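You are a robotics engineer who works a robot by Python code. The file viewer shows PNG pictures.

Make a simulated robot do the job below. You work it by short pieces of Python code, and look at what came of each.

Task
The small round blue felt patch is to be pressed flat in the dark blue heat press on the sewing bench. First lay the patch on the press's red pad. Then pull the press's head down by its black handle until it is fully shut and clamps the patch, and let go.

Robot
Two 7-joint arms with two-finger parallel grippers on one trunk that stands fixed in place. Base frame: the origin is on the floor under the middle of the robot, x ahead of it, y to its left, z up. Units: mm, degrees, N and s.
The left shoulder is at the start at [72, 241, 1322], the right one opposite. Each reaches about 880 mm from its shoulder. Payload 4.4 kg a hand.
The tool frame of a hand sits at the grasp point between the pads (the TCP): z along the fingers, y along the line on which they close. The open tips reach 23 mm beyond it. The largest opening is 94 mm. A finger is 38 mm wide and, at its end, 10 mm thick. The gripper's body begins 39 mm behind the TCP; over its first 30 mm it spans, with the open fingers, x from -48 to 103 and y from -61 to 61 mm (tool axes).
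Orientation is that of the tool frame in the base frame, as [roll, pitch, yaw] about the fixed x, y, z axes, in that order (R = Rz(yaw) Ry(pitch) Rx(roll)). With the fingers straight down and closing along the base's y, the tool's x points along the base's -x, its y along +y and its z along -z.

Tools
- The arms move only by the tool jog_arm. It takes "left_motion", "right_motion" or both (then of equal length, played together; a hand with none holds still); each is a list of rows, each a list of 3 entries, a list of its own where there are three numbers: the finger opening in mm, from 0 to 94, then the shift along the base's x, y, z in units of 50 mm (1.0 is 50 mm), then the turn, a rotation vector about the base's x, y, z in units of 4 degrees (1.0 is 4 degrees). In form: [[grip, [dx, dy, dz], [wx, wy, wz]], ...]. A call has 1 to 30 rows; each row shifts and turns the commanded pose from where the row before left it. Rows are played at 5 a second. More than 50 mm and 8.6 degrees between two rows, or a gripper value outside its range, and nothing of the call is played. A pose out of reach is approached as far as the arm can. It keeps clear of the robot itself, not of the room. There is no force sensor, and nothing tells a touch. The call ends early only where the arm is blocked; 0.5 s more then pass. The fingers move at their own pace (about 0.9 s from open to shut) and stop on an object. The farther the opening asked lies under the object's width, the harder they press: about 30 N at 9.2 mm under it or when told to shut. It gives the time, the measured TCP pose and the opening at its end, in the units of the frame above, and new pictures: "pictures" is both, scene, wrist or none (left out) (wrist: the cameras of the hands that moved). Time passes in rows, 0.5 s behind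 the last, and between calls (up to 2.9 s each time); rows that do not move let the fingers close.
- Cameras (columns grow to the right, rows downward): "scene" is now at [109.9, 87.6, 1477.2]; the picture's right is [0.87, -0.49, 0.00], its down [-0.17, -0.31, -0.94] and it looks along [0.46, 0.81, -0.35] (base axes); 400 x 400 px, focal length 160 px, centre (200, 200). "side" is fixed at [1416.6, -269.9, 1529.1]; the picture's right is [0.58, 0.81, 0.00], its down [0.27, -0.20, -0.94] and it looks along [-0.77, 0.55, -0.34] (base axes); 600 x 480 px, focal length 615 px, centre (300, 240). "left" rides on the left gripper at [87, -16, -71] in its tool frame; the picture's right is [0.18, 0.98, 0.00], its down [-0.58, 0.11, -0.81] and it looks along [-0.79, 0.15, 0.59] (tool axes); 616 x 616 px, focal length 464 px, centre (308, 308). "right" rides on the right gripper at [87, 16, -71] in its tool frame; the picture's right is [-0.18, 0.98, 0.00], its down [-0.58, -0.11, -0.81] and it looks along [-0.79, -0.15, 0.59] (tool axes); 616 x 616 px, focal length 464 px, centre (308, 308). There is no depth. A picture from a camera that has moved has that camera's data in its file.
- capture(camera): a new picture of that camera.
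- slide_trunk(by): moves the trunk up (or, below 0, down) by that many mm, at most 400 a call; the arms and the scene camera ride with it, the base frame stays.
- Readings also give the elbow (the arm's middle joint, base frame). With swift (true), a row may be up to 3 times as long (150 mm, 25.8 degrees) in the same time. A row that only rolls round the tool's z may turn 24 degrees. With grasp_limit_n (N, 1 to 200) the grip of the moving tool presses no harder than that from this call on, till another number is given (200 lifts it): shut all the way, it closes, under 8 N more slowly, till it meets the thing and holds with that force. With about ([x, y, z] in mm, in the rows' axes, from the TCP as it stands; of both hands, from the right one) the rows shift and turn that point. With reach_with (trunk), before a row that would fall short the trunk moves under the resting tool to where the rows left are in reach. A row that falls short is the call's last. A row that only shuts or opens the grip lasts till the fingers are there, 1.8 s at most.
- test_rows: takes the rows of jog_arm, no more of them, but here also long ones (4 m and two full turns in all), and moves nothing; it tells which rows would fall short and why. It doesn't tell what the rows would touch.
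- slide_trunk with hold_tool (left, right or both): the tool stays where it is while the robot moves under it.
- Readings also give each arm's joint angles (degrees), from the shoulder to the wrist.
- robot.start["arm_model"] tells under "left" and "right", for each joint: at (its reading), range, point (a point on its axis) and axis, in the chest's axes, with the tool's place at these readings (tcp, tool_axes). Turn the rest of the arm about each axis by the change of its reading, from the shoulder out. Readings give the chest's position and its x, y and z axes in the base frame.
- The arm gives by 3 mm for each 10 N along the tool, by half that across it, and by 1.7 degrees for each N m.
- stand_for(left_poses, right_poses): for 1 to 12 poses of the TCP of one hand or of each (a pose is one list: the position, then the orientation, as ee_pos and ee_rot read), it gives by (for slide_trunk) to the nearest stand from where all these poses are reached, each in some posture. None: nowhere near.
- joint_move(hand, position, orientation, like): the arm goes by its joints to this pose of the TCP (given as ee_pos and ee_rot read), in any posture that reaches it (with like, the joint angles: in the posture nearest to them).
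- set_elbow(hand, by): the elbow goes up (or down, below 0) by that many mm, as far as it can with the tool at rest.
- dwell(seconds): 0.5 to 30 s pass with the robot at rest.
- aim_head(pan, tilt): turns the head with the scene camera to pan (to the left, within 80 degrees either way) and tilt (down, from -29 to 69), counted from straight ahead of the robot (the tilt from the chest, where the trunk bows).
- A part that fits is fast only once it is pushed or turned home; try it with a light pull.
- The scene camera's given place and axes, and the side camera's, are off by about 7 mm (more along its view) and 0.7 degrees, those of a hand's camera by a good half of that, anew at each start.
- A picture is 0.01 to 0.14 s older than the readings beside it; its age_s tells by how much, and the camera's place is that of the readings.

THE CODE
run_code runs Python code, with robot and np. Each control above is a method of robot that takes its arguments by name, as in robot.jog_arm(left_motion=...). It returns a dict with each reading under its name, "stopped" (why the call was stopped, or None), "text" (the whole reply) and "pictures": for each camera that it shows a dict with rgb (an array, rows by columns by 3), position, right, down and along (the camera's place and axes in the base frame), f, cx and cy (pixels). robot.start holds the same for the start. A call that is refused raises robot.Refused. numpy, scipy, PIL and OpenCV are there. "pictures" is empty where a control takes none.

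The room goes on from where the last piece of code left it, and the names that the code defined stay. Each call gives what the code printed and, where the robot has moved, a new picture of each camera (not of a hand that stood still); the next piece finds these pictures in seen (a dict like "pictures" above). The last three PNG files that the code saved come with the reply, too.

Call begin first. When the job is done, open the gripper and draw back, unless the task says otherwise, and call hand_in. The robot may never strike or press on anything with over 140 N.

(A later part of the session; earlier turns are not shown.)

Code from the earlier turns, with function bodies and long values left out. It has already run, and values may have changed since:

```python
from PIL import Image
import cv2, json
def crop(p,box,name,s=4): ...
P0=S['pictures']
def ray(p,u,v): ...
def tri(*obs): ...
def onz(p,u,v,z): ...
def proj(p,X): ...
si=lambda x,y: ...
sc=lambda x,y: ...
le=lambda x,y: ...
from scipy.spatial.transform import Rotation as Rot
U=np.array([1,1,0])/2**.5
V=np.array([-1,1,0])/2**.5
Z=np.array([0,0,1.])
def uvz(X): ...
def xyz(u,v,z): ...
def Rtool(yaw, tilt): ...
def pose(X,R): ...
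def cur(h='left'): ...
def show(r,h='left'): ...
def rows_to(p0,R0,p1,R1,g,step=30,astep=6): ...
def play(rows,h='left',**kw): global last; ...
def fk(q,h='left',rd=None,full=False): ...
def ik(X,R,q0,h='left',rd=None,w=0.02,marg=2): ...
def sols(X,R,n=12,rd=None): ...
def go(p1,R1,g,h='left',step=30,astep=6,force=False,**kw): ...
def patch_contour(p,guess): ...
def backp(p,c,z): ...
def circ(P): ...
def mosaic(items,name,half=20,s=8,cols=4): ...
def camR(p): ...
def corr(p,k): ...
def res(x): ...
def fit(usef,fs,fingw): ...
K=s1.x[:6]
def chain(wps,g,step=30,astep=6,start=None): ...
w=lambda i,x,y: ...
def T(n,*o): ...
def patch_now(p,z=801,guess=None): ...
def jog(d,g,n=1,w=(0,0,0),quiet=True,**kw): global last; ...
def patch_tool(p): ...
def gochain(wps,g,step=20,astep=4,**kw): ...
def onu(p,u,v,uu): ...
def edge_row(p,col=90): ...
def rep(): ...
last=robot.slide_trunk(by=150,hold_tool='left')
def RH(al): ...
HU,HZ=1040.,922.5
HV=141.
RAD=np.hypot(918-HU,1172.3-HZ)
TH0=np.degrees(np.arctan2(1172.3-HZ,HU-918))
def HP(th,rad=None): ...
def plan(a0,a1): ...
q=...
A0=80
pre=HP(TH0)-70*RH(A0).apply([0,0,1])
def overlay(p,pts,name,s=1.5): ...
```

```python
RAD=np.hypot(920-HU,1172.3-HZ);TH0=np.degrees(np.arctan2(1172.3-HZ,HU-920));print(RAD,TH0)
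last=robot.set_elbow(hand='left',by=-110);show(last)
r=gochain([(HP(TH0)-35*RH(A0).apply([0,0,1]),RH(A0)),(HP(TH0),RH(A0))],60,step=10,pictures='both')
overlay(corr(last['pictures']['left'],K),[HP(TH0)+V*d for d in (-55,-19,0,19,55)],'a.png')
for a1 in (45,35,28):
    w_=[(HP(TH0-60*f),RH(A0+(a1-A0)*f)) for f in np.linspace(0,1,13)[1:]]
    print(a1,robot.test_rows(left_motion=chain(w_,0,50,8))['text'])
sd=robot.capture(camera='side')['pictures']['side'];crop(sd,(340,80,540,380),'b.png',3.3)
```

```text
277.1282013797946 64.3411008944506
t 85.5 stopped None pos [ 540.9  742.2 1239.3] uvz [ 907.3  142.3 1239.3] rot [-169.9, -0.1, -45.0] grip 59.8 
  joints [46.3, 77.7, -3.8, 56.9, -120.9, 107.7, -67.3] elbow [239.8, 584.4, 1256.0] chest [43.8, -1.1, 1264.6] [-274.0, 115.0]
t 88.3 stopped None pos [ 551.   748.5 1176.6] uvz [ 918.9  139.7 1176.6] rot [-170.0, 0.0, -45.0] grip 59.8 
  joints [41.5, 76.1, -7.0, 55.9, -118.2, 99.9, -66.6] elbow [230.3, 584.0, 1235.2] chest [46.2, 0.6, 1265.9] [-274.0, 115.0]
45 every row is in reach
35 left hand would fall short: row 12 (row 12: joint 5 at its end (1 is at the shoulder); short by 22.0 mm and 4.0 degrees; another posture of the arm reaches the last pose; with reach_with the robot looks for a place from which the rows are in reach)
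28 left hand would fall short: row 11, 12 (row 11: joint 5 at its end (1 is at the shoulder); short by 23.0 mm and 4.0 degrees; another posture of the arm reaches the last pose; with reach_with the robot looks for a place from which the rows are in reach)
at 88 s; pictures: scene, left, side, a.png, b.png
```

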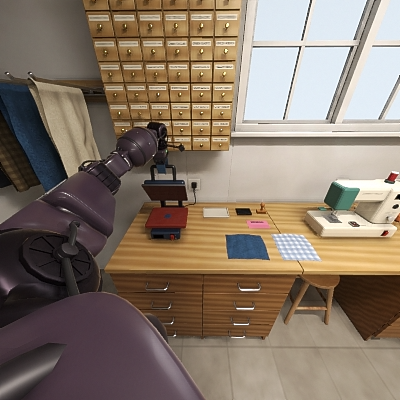

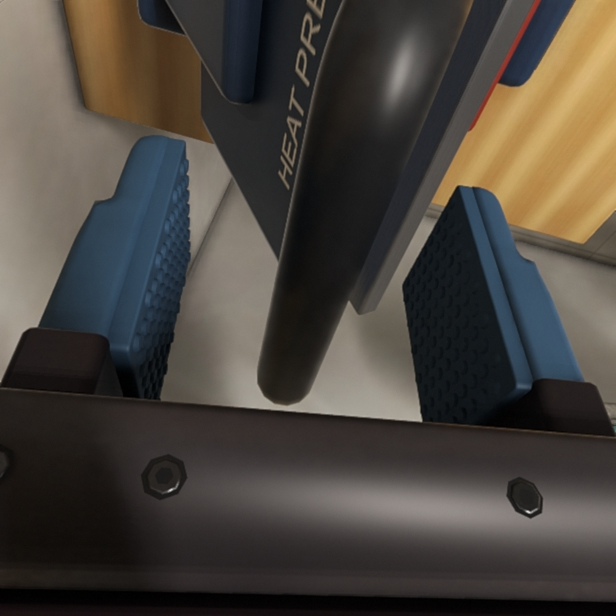

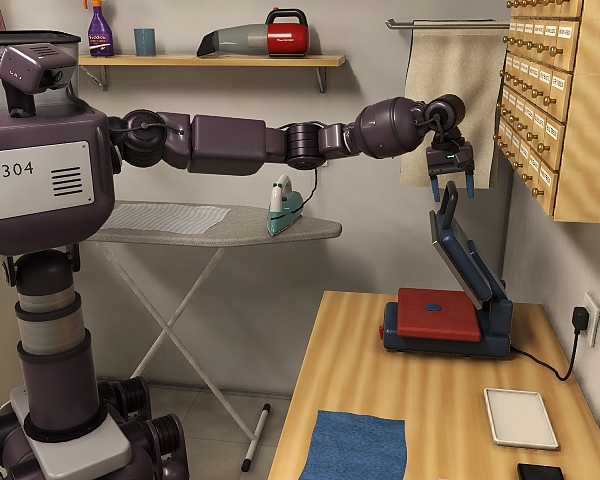

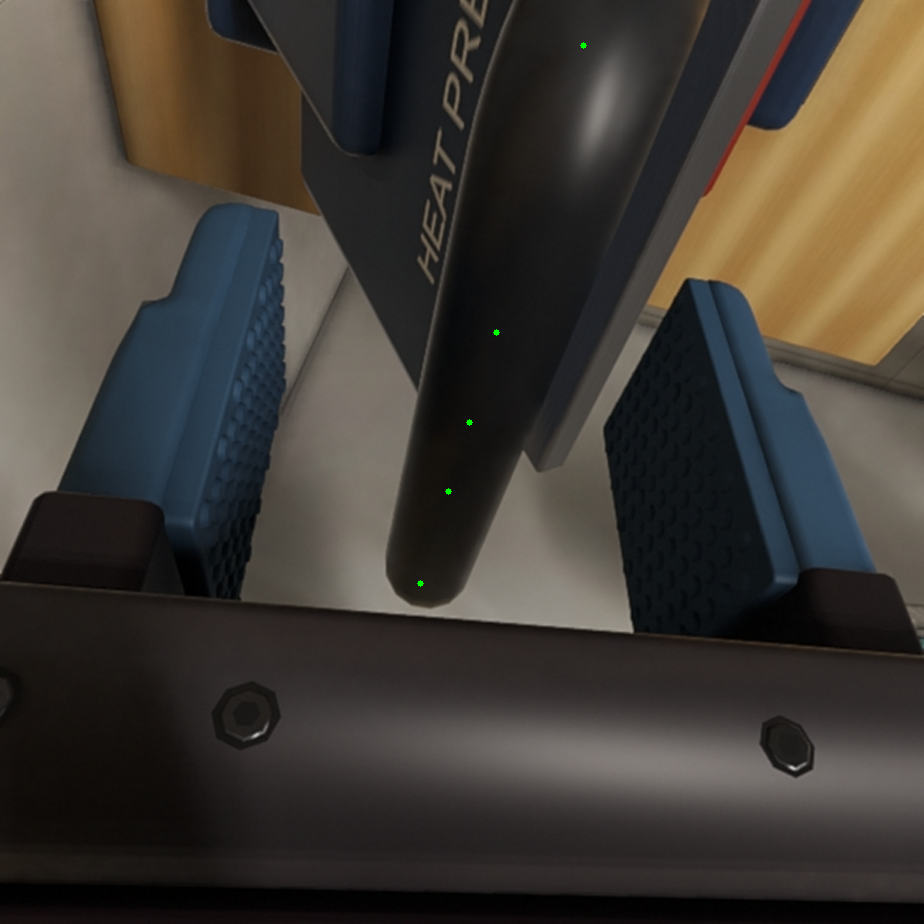

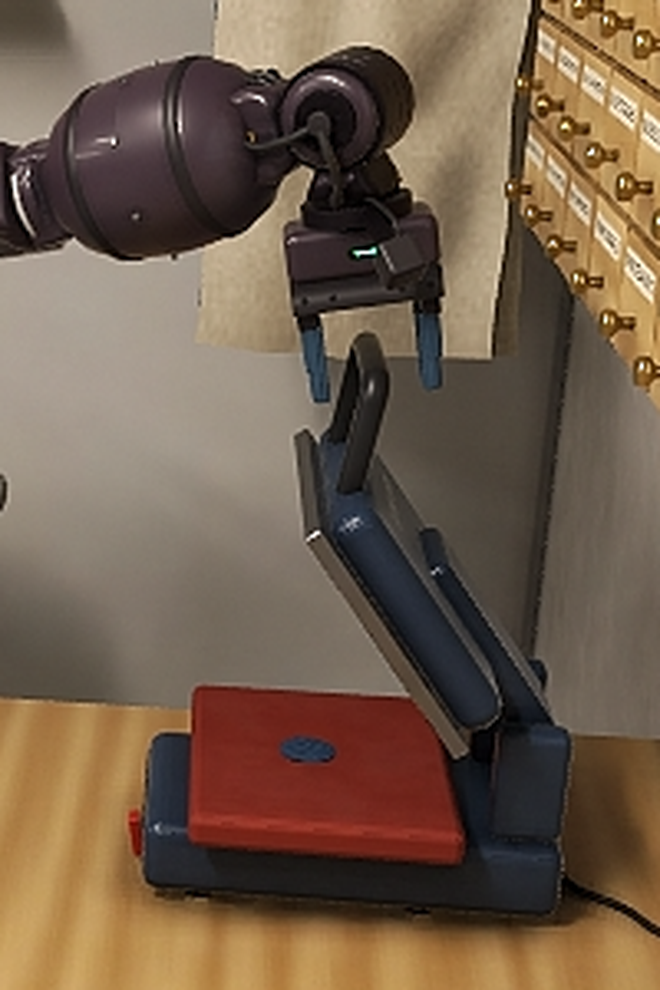

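```python
jog([0,0,-3.5],60,2)
play([[g,[0,0,0],[0,0,0]] for g in (45,32,24,18,12,0,0)],pictures='wrist')
state=dict(th=TH0,cmd=cur()[0].copy())
def alpha(th): return A0+(47-A0)*min((TH0-th)/55,1)
def arc(th1,g=0,dth=2.0,**kw):
    th0=state['th'];n=int(np.ceil(abs(th1-th0)/dth));ts=np.linspace(th0,th1,n+1);rows=[]
    for a,b in zip(ts[:-1],ts[1:]):
        d=HP(b)-HP(a);w=(RH(alpha(b))*RH(alpha(a)).inv()).as_rotvec(degrees=True)
        rows.append([float(g),[float(x) for x in d/50],[float(x) for x in w/4]])
    t=robot.test_rows(left_motion=rows)['text']
    if 'every row is in reach' not in t: print('NOT PLAYED',t);return None
    r=play(rows,**kw);state['cmd']=state['cmd']+HP(th1)-HP(th0);state['th']=th1
    e=cur()[0]-state['cmd'];p=uvz(cur()[0])
    t_=np.radians(th1);rad=-np.cos(t_)*U+np.sin(t_)*Z;tan=np.sin(t_)*U+np.cos(t_)*Z
    print('  cmd th %.1f meas th %.1f  err radial %.1f lag %.1f side %.1f  alpha cmd %.1f meas %.1f'%(th1,np.degrees(np.arctan2(p[2]-HZ,HU-p[0])),e@rad,e@tan,e@V,alpha(th1),np.degrees(np.arcsin(-cur()[1].apply([0,0,1])[2]))))
    return r
def side(name,box=(330,150,550,380),s=4):
    sd=robot.capture(camera='side')['pictures']['side'];crop(sd,box,name,s);return sd
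if 12<last['left_grip_width']<24:
    arc(TH0-8,pictures='wrist');arc(TH0-20,pictures='wrist');side('a.png')
```

```text
t 91.8 stopped None pos [ 550.9  748.5 1171.3] uvz [ 918.8  139.7 1171.3] rot [-170.0, 0.0, -45.2] grip 17.7 
  joints [40.8, 76.1, -6.9, 56.2, -118.0, 99.5, -66.6] elbow [229.6, 587.7, 1230.7] chest [46.1, 0.6, 1265.9] [-274.0, 115.0]
t 93.1 stopped None pos [ 526.4  724.7 1152.6] uvz [ 884.7  140.2 1152.6] rot [-164.8, 0.1, -45.2] grip 17.9 
  joints [24.8, 78.5, 1.0, 72.4, -115.0, 94.4, -57.5] elbow [173.3, 600.8, 1218.3] chest [46.3, 0.6, 1265.9] [-274.0, 115.0]
  cmd th 56.3 meas th 56.0  err radial 0.7 lag -0.2 side 0.5  alpha cmd 75.2 meas 74.8
t 94.7 stopped None pos [ 495.5  692.9 1117. ] uvz [ 840.3  139.6 1117. ] rot [-157.8, -0.1, -45.0] grip 17.9 
  joints [6.6, 77.9, 11.1, 89.0, -117.8, 87.1, -48.0] elbow [114.2, 609.6, 1196.0] chest [44.8, -0.0, 1264.3] [-274.0, 115.0]
  cmd th 44.3 meas th 44.2  err radial 1.5 lag 1.1 side -0.1  alpha cmd 68.0 meas 67.8
at 95 s; pictures: scene, left, side, a.png
```

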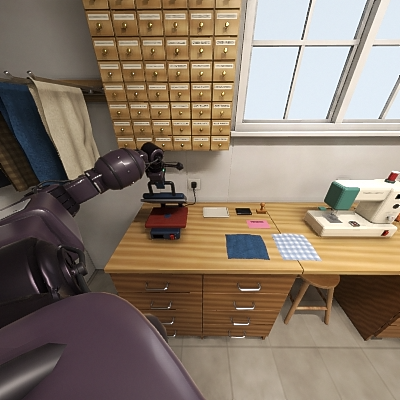

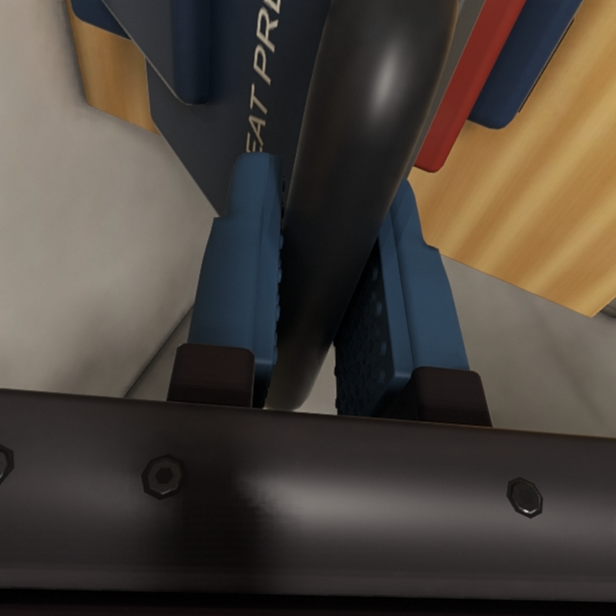

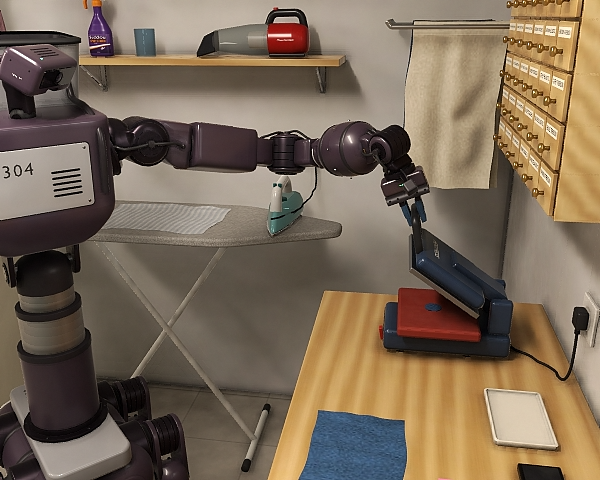

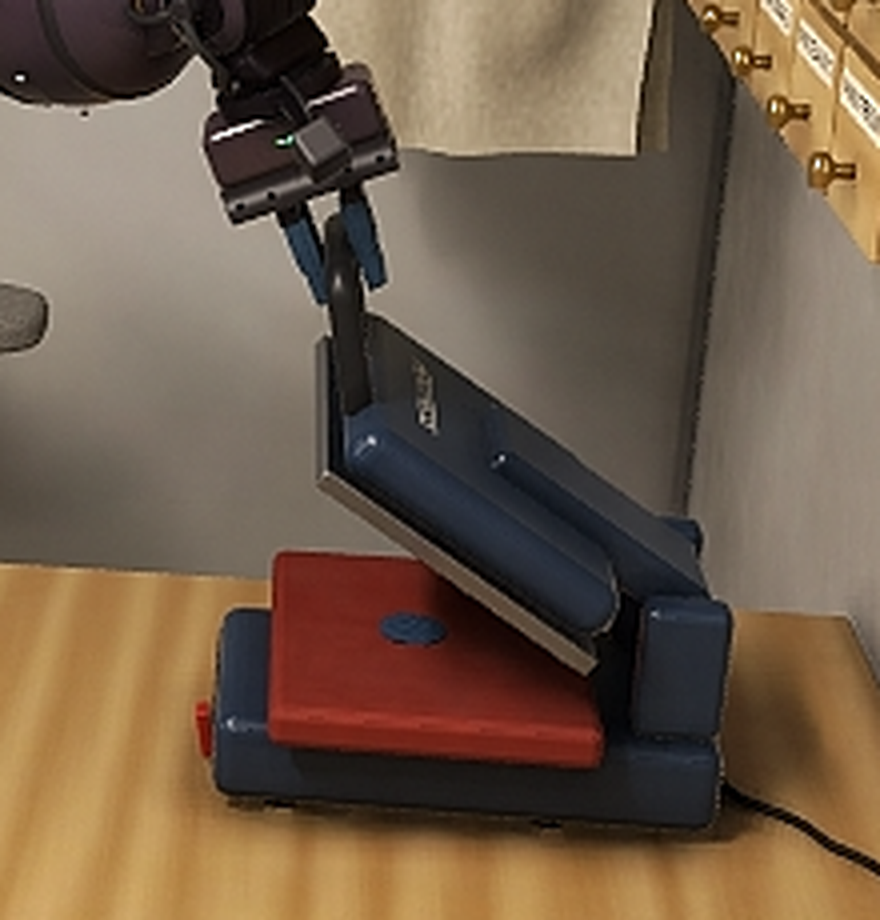

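```python
arc(TH0-32,pictures='wrist');side('a.png')
arc(TH0-40,pictures='wrist')
arc(TH0-45,pictures='wrist');side('b.png')
```

```text
t 96.3 stopped None pos [ 469.9  667.7 1070.8] uvz [ 804.4  139.9 1070.8] rot [-150.3, -0.2, -45.2] grip 17.9 
  joints [-5.5, 73.8, 15.5, 100.6, -126.8, 79.4, -40.4] elbow [69.7, 608.8, 1164.8] chest [44.8, -0.2, 1264.2] [-274.0, 115.0]
  cmd th 32.3 meas th 32.2  err radial 0.8 lag 0.7 side 0.1  alpha cmd 60.8 meas 60.3
t 97.5 stopped None pos [ 456.   654.3 1034.5] uvz [ 785.1  140.2 1034.5] rot [-145.7, 0.0, -45.0] grip 17.9 
  joints [-9.9, 69.5, 15.2, 105.4, -135.6, 75.2, -36.6] elbow [44.0, 597.1, 1139.0] chest [45.8, -0.0, 1265.4] [-274.0, 115.0]
  cmd th 24.3 meas th 23.7  err radial 0.6 lag -1.6 side 0.5  alpha cmd 56.0 meas 55.7
t 98.5 stopped None pos [ 449.9  646.4 1013.1] uvz [ 775.2  138.9 1013.1] rot [-142.7, 0.0, -45.1] grip 17.9 
  joints [-11.7, 67.2, 13.9, 107.1, -141.2, 72.1, -34.3] elbow [33.5, 591.4, 1126.5] chest [45.4, -0.2, 1265.4] [-274.0, 115.0]
  cmd th 19.3 meas th 18.9  err radial 1.9 lag -0.9 side -0.8  alpha cmd 53.0 meas 52.7
at 98 s; pictures: scene, left, side, a.png, b.png
```

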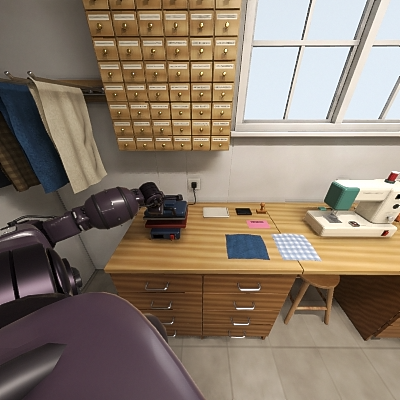

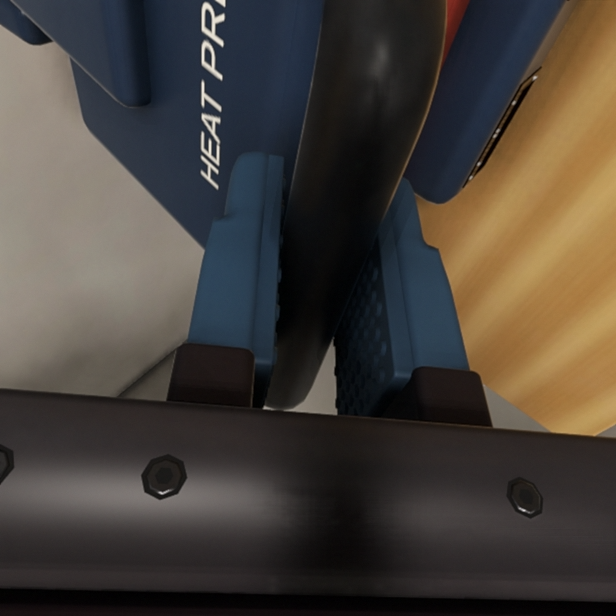

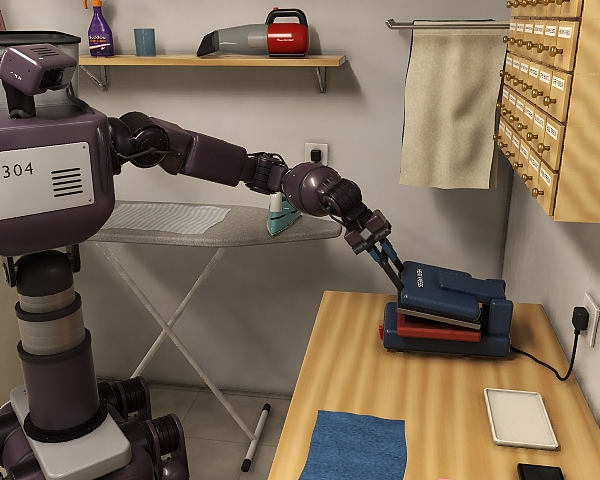

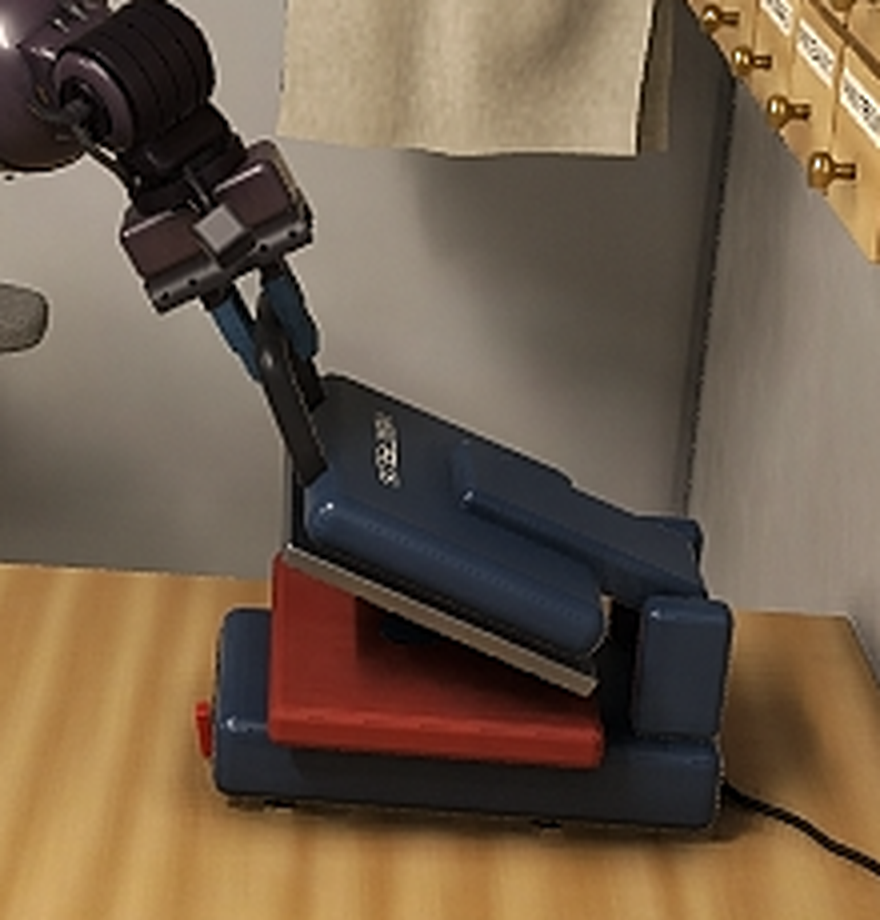

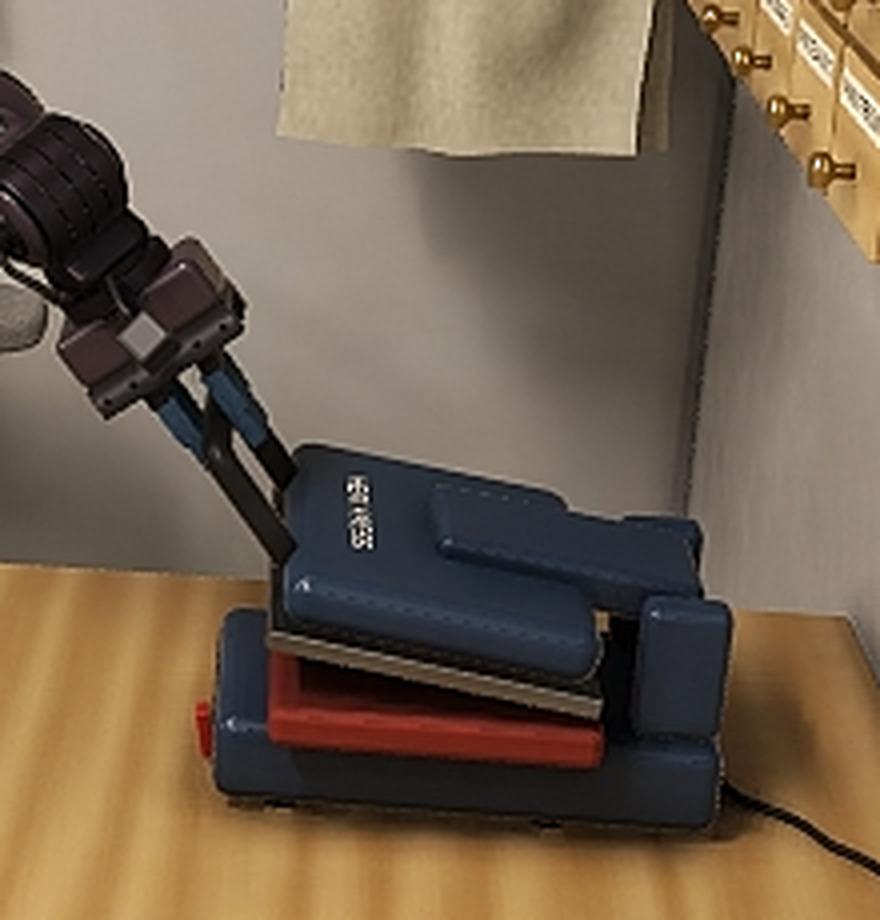

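```python
def lag():
    t_=np.radians(state['th']);return (cur()[0]-state['cmd'])@(np.sin(t_)*U+np.cos(t_)*Z)
for d in (48,50,52,53.5,55):
    r=arc(TH0-d,dth=1,pictures='wrist')
    if r is None or r['stopped'] or lag()>4: break
side('a.png',(350,240,530,370),5.5)
```

```text
t 99.4 stopped None pos [447.8 645.9 999.4] uvz [773.4 140.1 999.4] rot [-140.7, 0.0, -45.0] grip 17.6 
  joints [-12.6, 65.5, 12.9, 107.9, -145.2, 70.1, -32.8] elbow [29.4, 589.2, 1113.1] chest [45.6, -0.3, 1265.4] [-274.0, 115.0]
  cmd th 16.3 meas th 16.1  err radial -0.5 lag 0.1 side 0.4  alpha cmd 51.2 meas 50.7
t 100.1 stopped None pos [446.3 643.4 989.1] uvz [770.5 139.4 989.1] rot [-139.4, -0.1, -44.9] grip 17.7 
  joints [-13.1, 64.4, 12.1, 108.1, -147.9, 68.8, -31.9] elbow [23.0, 584.6, 1106.5] chest [45.6, -0.3, 1265.4] [-274.0, 115.0]
  cmd th 14.3 meas th 13.9  err radial -0.5 lag -1.0 side -0.4  alpha cmd 50.0 meas 49.4
t 100.9 stopped None pos [445.5 642.3 981.2] uvz [769.2 139.2 981.2] rot [-138.2, -0.1, -45.0] grip 17.6 
  joints [-13.4, 63.3, 11.4, 108.2, -150.4, 67.5, -31.1] elbow [23.2, 582.1, 1104.5] chest [45.4, -0.3, 1265.5] [-274.0, 115.0]
  cmd th 12.3 meas th 12.2  err radial -1.0 lag 0.7 side -0.6  alpha cmd 48.8 meas 48.2
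t 101.6 stopped None pos [444.  641.4 976.5] uvz [767.5 139.6 976.5] rot [-137.7, 0.0, -45.0] grip 17.6 
  joints [-13.5, 62.7, 10.9, 108.0, -151.6, 66.8, -30.8] elbow [19.6, 577.8, 1101.3] chest [44.7, -0.0, 1265.4] [-274.0, 115.0]
  cmd th 10.8 meas th 11.2  err radial -0.3 lag 3.0 side -0.1  alpha cmd 47.9 meas 47.7
t 102.5 stopped None pos [444.  641.4 976.2] uvz [767.5 139.6 976.2] rot [-136.4, -0.1, -45.0] grip 17.9 
  joints [-13.7, 62.2, 10.8, 108.2, -153.3, 66.1, -30.2] elbow [17.2, 578.7, 1096.3] chest [44.3, -0.3, 1265.5] [-274.0, 115.0]
  cmd th 9.3 meas th 11.1  err radial -0.5 lag 9.9 side -0.1  alpha cmd 47.0 meas 46.4
at 102 s; pictures: scene, left, side, a.png
```

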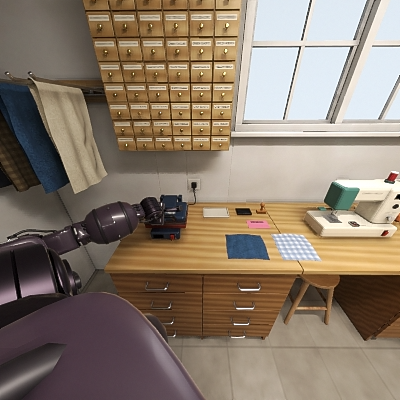

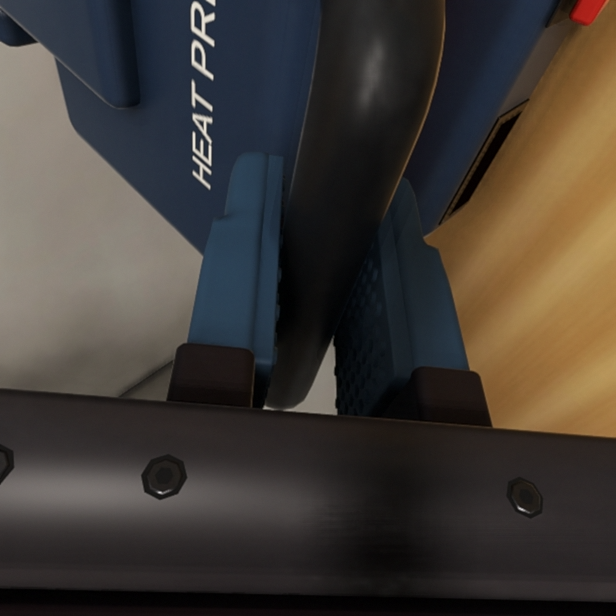

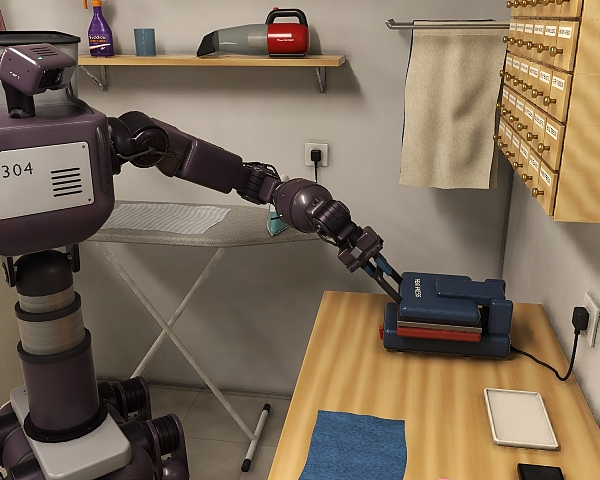

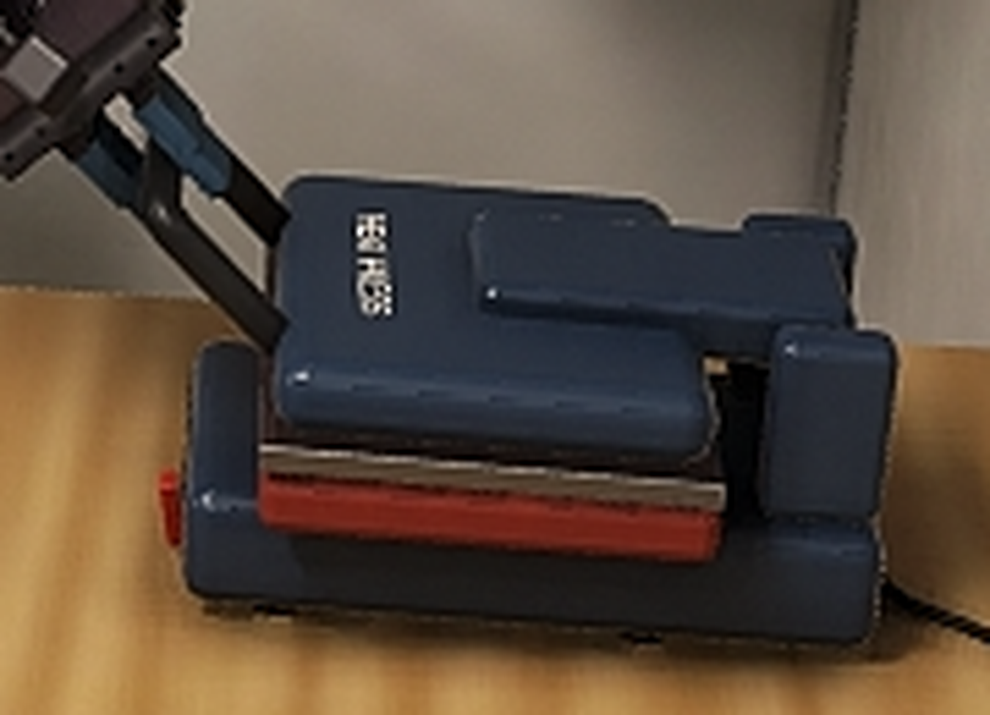

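```python
sd_loaded=side('a.png',(385,295,495,355),9)
arc(10.9,dth=1,pictures='wrist')
play([[g,[0,0,0],[0,0,0]] for g in (14,20,26,34,44,50,50)],pictures='wrist')
last=robot.dwell(seconds=2)
sd_free=side('b.png',(385,295,495,355),9)
```

```text
t 103.3 stopped None pos [444.  641.4 976.3] uvz [767.5 139.6 976.3] rot [-137.4, -0.1, -45.0] grip 17.9 
  joints [-13.6, 62.7, 10.9, 108.2, -152.0, 66.6, -30.5] elbow [19.6, 580.9, 1101.2] chest [44.9, 0.1, 1265.1] [-274.0, 115.0]
  cmd th 10.9 meas th 11.2  err radial -0.3 lag 2.5 side -0.1  alpha cmd 47.9 meas 47.4
t 106.1 stopped None pos [443.4 640.6 974.8] uvz [766.5 139.4 974.8] rot [-137.9, -0.1, -45.1] grip 50.1 
  joints [-13.5, 62.8, 10.8, 108.0, -151.4, 66.8, -30.8] elbow [22.1, 580.6, 1103.6] chest [45.1, 0.3, 1265.3] [-274.0, 115.0]
at 108 s; pictures: scene, left, side, a.png, b.png
```

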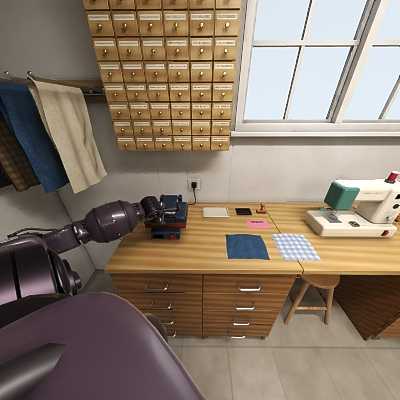

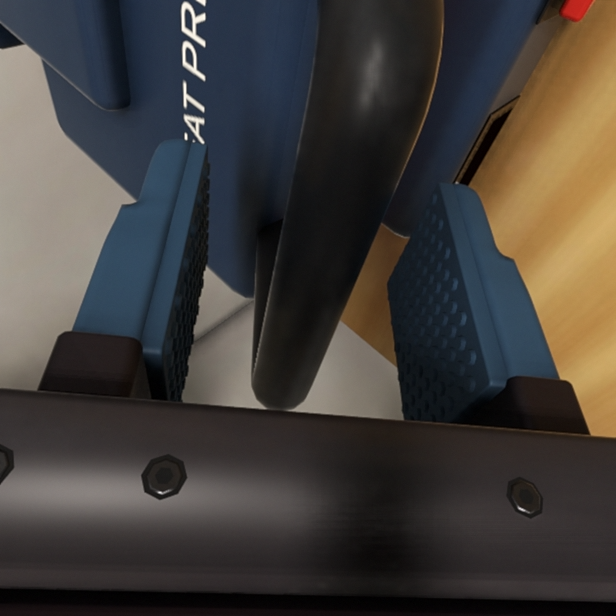

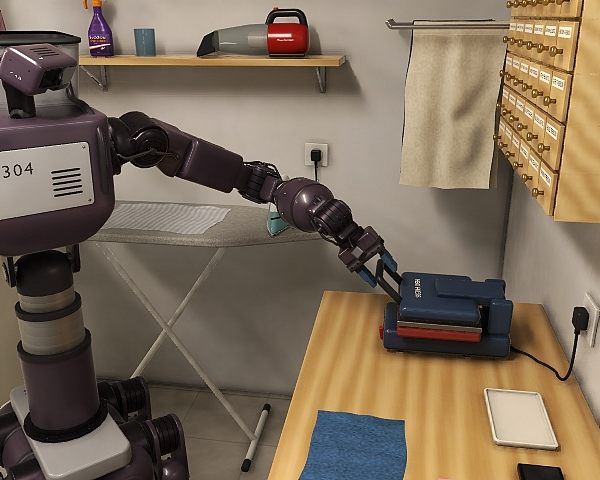

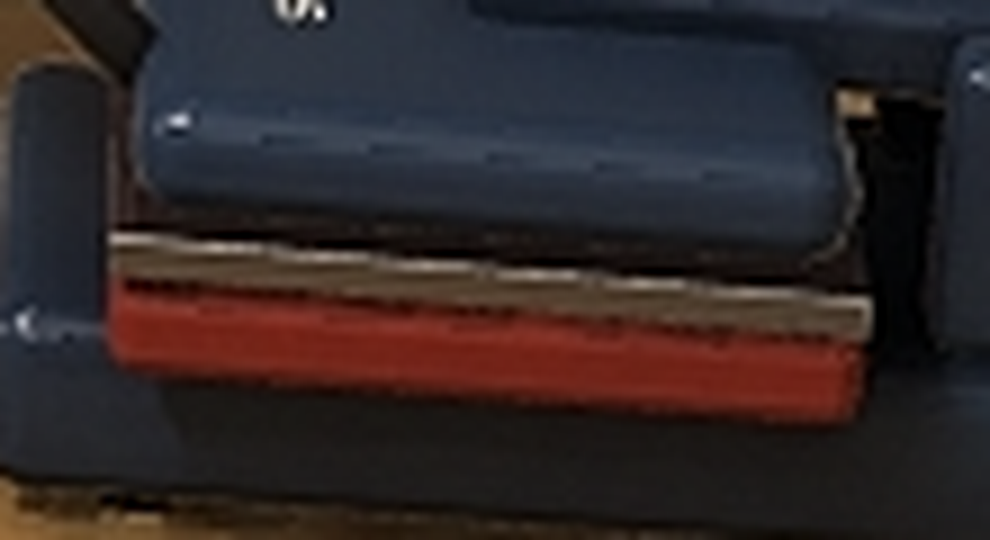

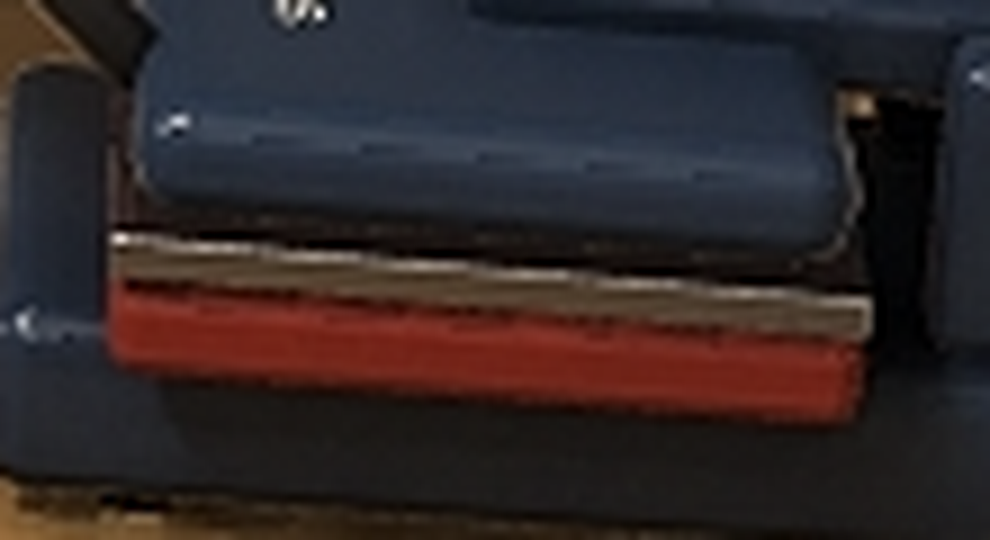

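```python
p0,R0=cur()
r=gochain([(p0-70*R0.apply([0,0,1]),R0)],50,step=12,pictures='wrist')
if r:
    r=gochain([(xyz(690,60,1060),Rtool(90,20)),(xyz(690,0,1020),Rtool(65,25))],94,step=25,astep=5,pictures='both')
rows=chain([(xyz(735,-10,900),Rtool(70,35)),(xyz(745,-10,875),Rtool(70,38))],94,40,8)
print(robot.test_rows(left_motion=rows)['text'])
```

```text
t 109.7 stopped None pos [ 410.   608.7 1027.3] uvz [ 720.3  140.5 1027.3] rot [-137.9, -0.1, -45.2] grip 50.1 
  joints [-20.8, 65.0, 18.8, 120.1, -148.3, 74.0, -27.6] elbow [-7.9, 587.1, 1124.0] chest [45.0, 0.2, 1265.3] [-274.0, 115.0]
t 113.7 stopped None pos [ 489.3  487.8 1017.6] uvz [ 690.9   -1.1 1017.6] rot [180.0, 25.1, -115.0] grip 93.6 
  joints [19.0, 76.7, -22.3, 115.3, -129.0, 93.3, -80.2] elbow [159.0, 597.7, 1179.8] chest [45.6, -0.0, 1264.9] [-274.0, 115.0]
every row is in reach
at 114 s; pictures: scene, left, side
```

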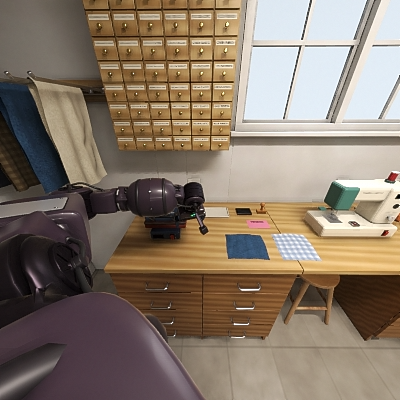

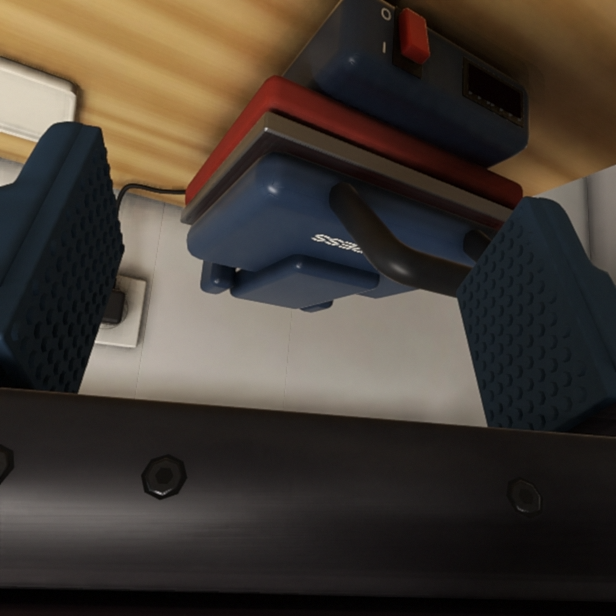

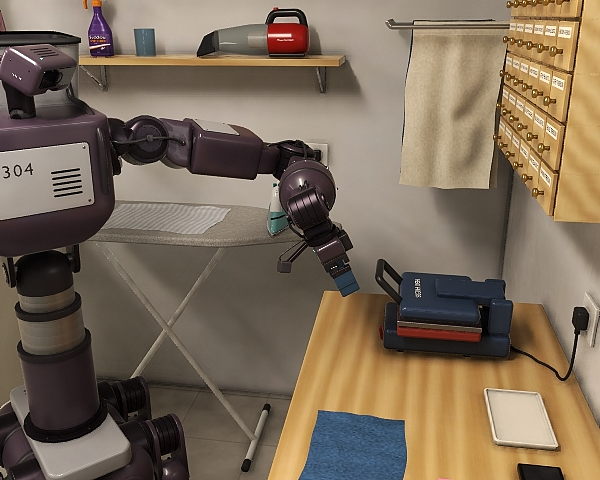

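```python
r=gochain([(xyz(695,0,940),Rtool(68,33)),(xyz(700,0,883),Rtool(68,35))],94,step=15,astep=4,pictures='wrist')
p=corr(last['pictures']['left'],K);print(uvz(p['position']),proj(p,xyz(896,140,886)),proj(p,xyz(813,30,885)))
u,v=proj(p,xyz(880,110,886)).astype(int)
crop(p,(u-200,v-90,u+200,v+90),'a.png',3)
```

```text
t 116.2 stopped None pos [493.6 495.1 884.5] uvz [699.1   1.1 884.5] rot [179.8, 35.1, -112.0] grip 93.6 
  joints [17.6, 65.7, -35.6, 105.4, -152.9, 86.9, -73.2] elbow [169.1, 574.3, 1106.5] chest [45.7, 0.1, 1264.7] [-274.0, 115.0]
[611.1 -54.7 892.6] [329.92249672 316.53307163] [236.73756241 299.18973424]
at 116 s; pictures: scene, left, side, a.png
```

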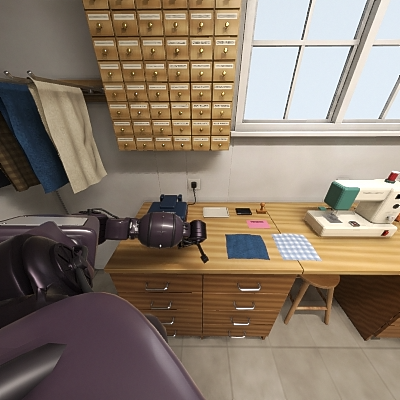

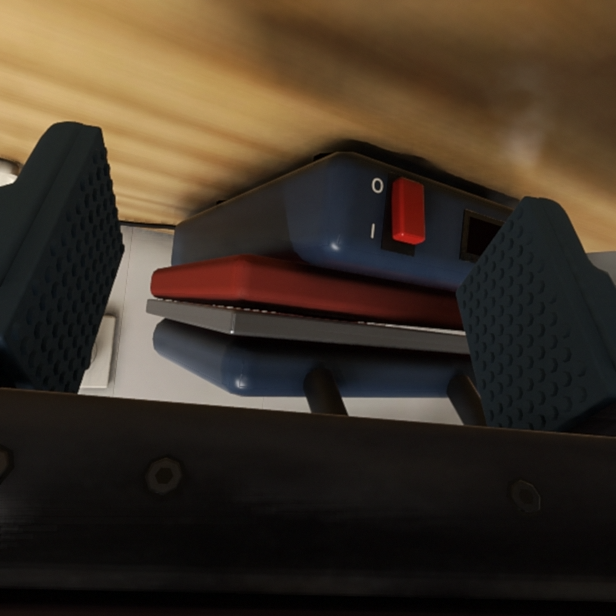

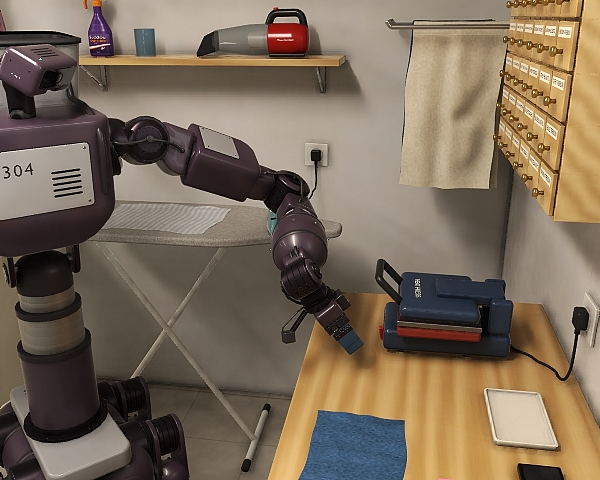

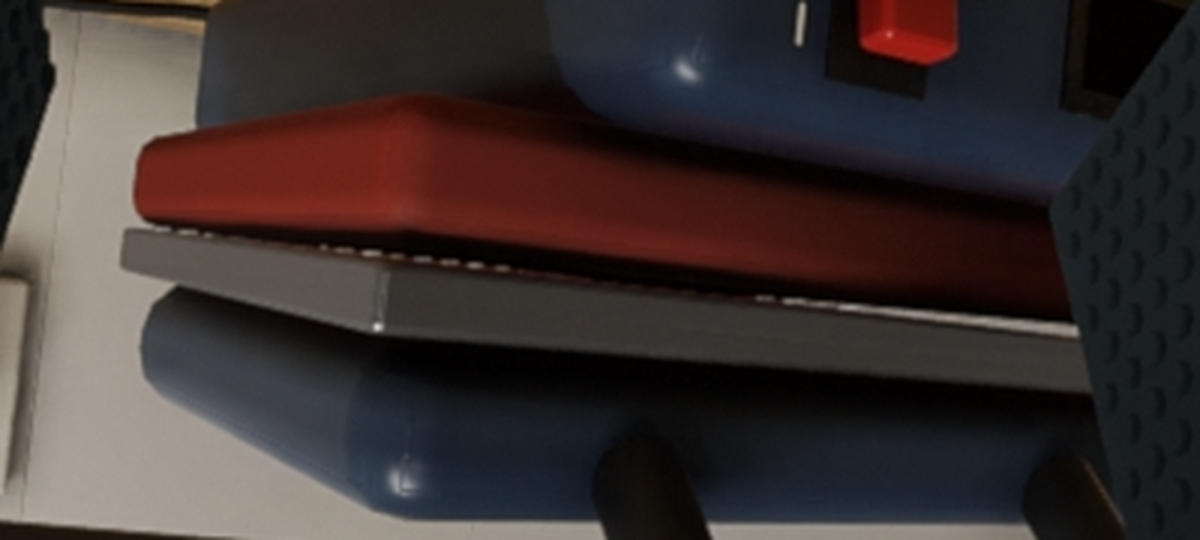

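```python
for i,dz in enumerate((-3,-3)):
    jog([0,0,dz],94,2,pictures='wrist');p=corr(last['pictures']['left'],K);print(uvz(p['position']))
    u,v=proj(p,xyz(896,140,886)).astype(int)
    crop(p,(u-100,v-35,u+100,v+35),'v%d.png'%i,6)
```

```text
[610.9 -54.6 891. ]
[611.5 -54.2 885.3]
at 118 s; pictures: scene, left, side, v0.png, v1.png
```

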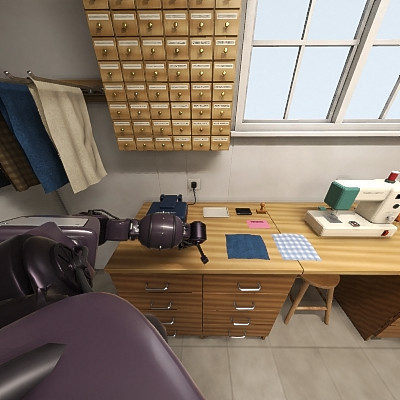

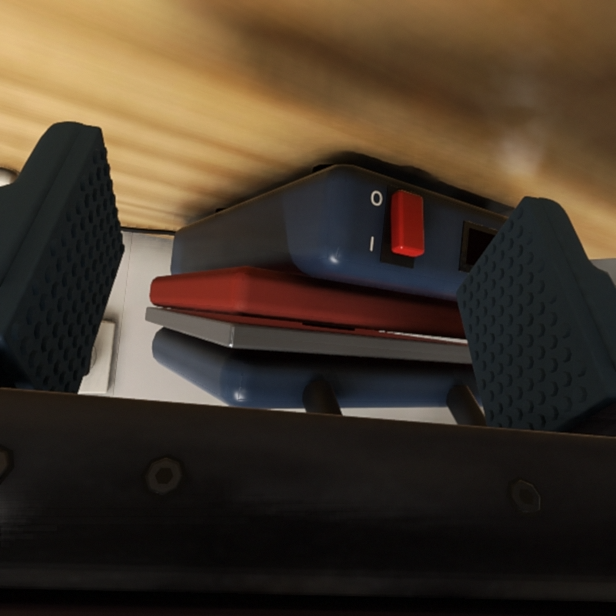

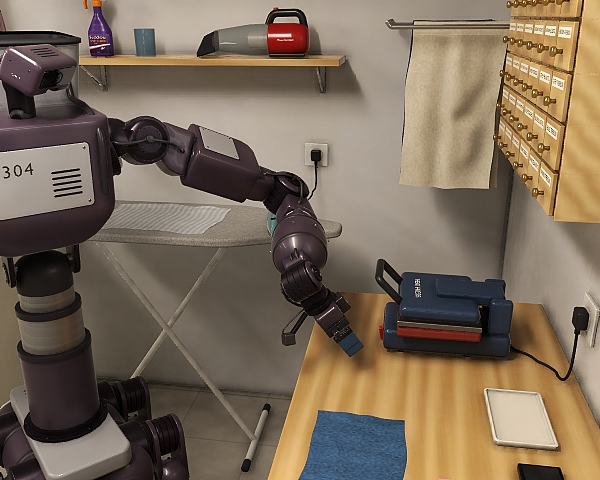

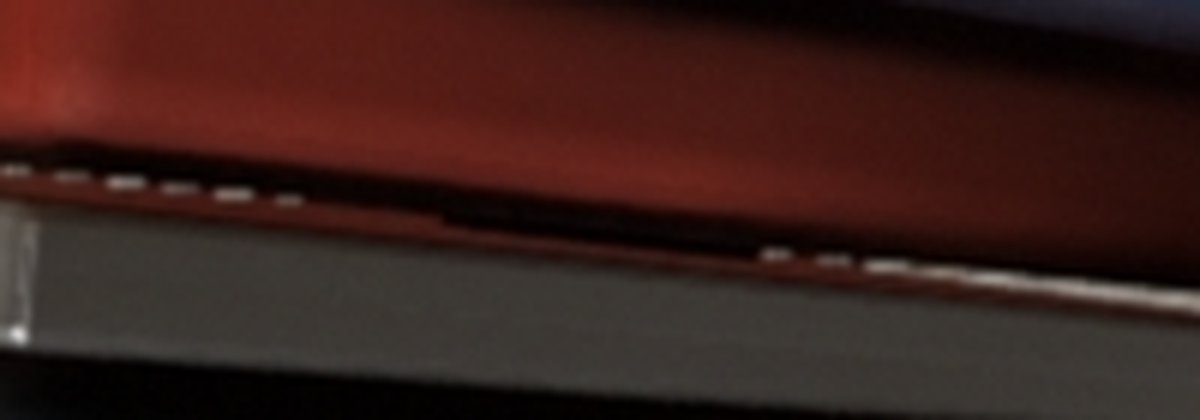

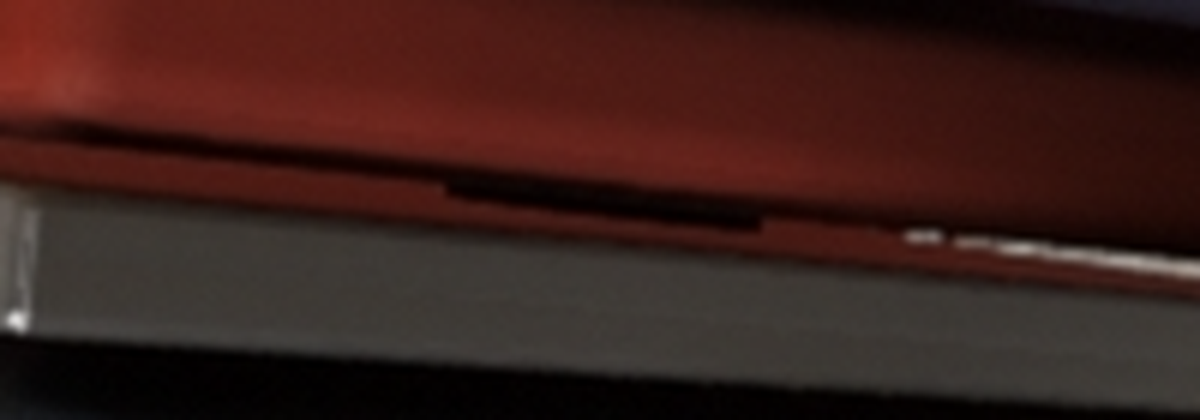

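```python
r=gochain([(xyz(670,-10,960),Rtool(65,28)),(xyz(600,-40,1120),Rtool(45,10))],94,step=25,astep=4,pictures='both')
last=robot.dwell(seconds=3)
sd=side('a.png',(290,230,600,480),3.3)
crop(P0['side'],(290,230,600,480),'b.png',3.3)
```

```text
t 120.5 stopped None pos [ 452.6  395.7 1122.2] uvz [ 599.8  -40.2 1122.2] rot [-179.9, 10.2, -134.7] grip 93.6 
  joints [27.2, 82.9, -16.2, 126.8, -100.8, 98.3, -89.2] elbow [177.3, 606.1, 1232.2] chest [46.3, -0.6, 1262.8] [-274.0, 115.0]
at 123 s; pictures: scene, left, side, a.png, b.png
```

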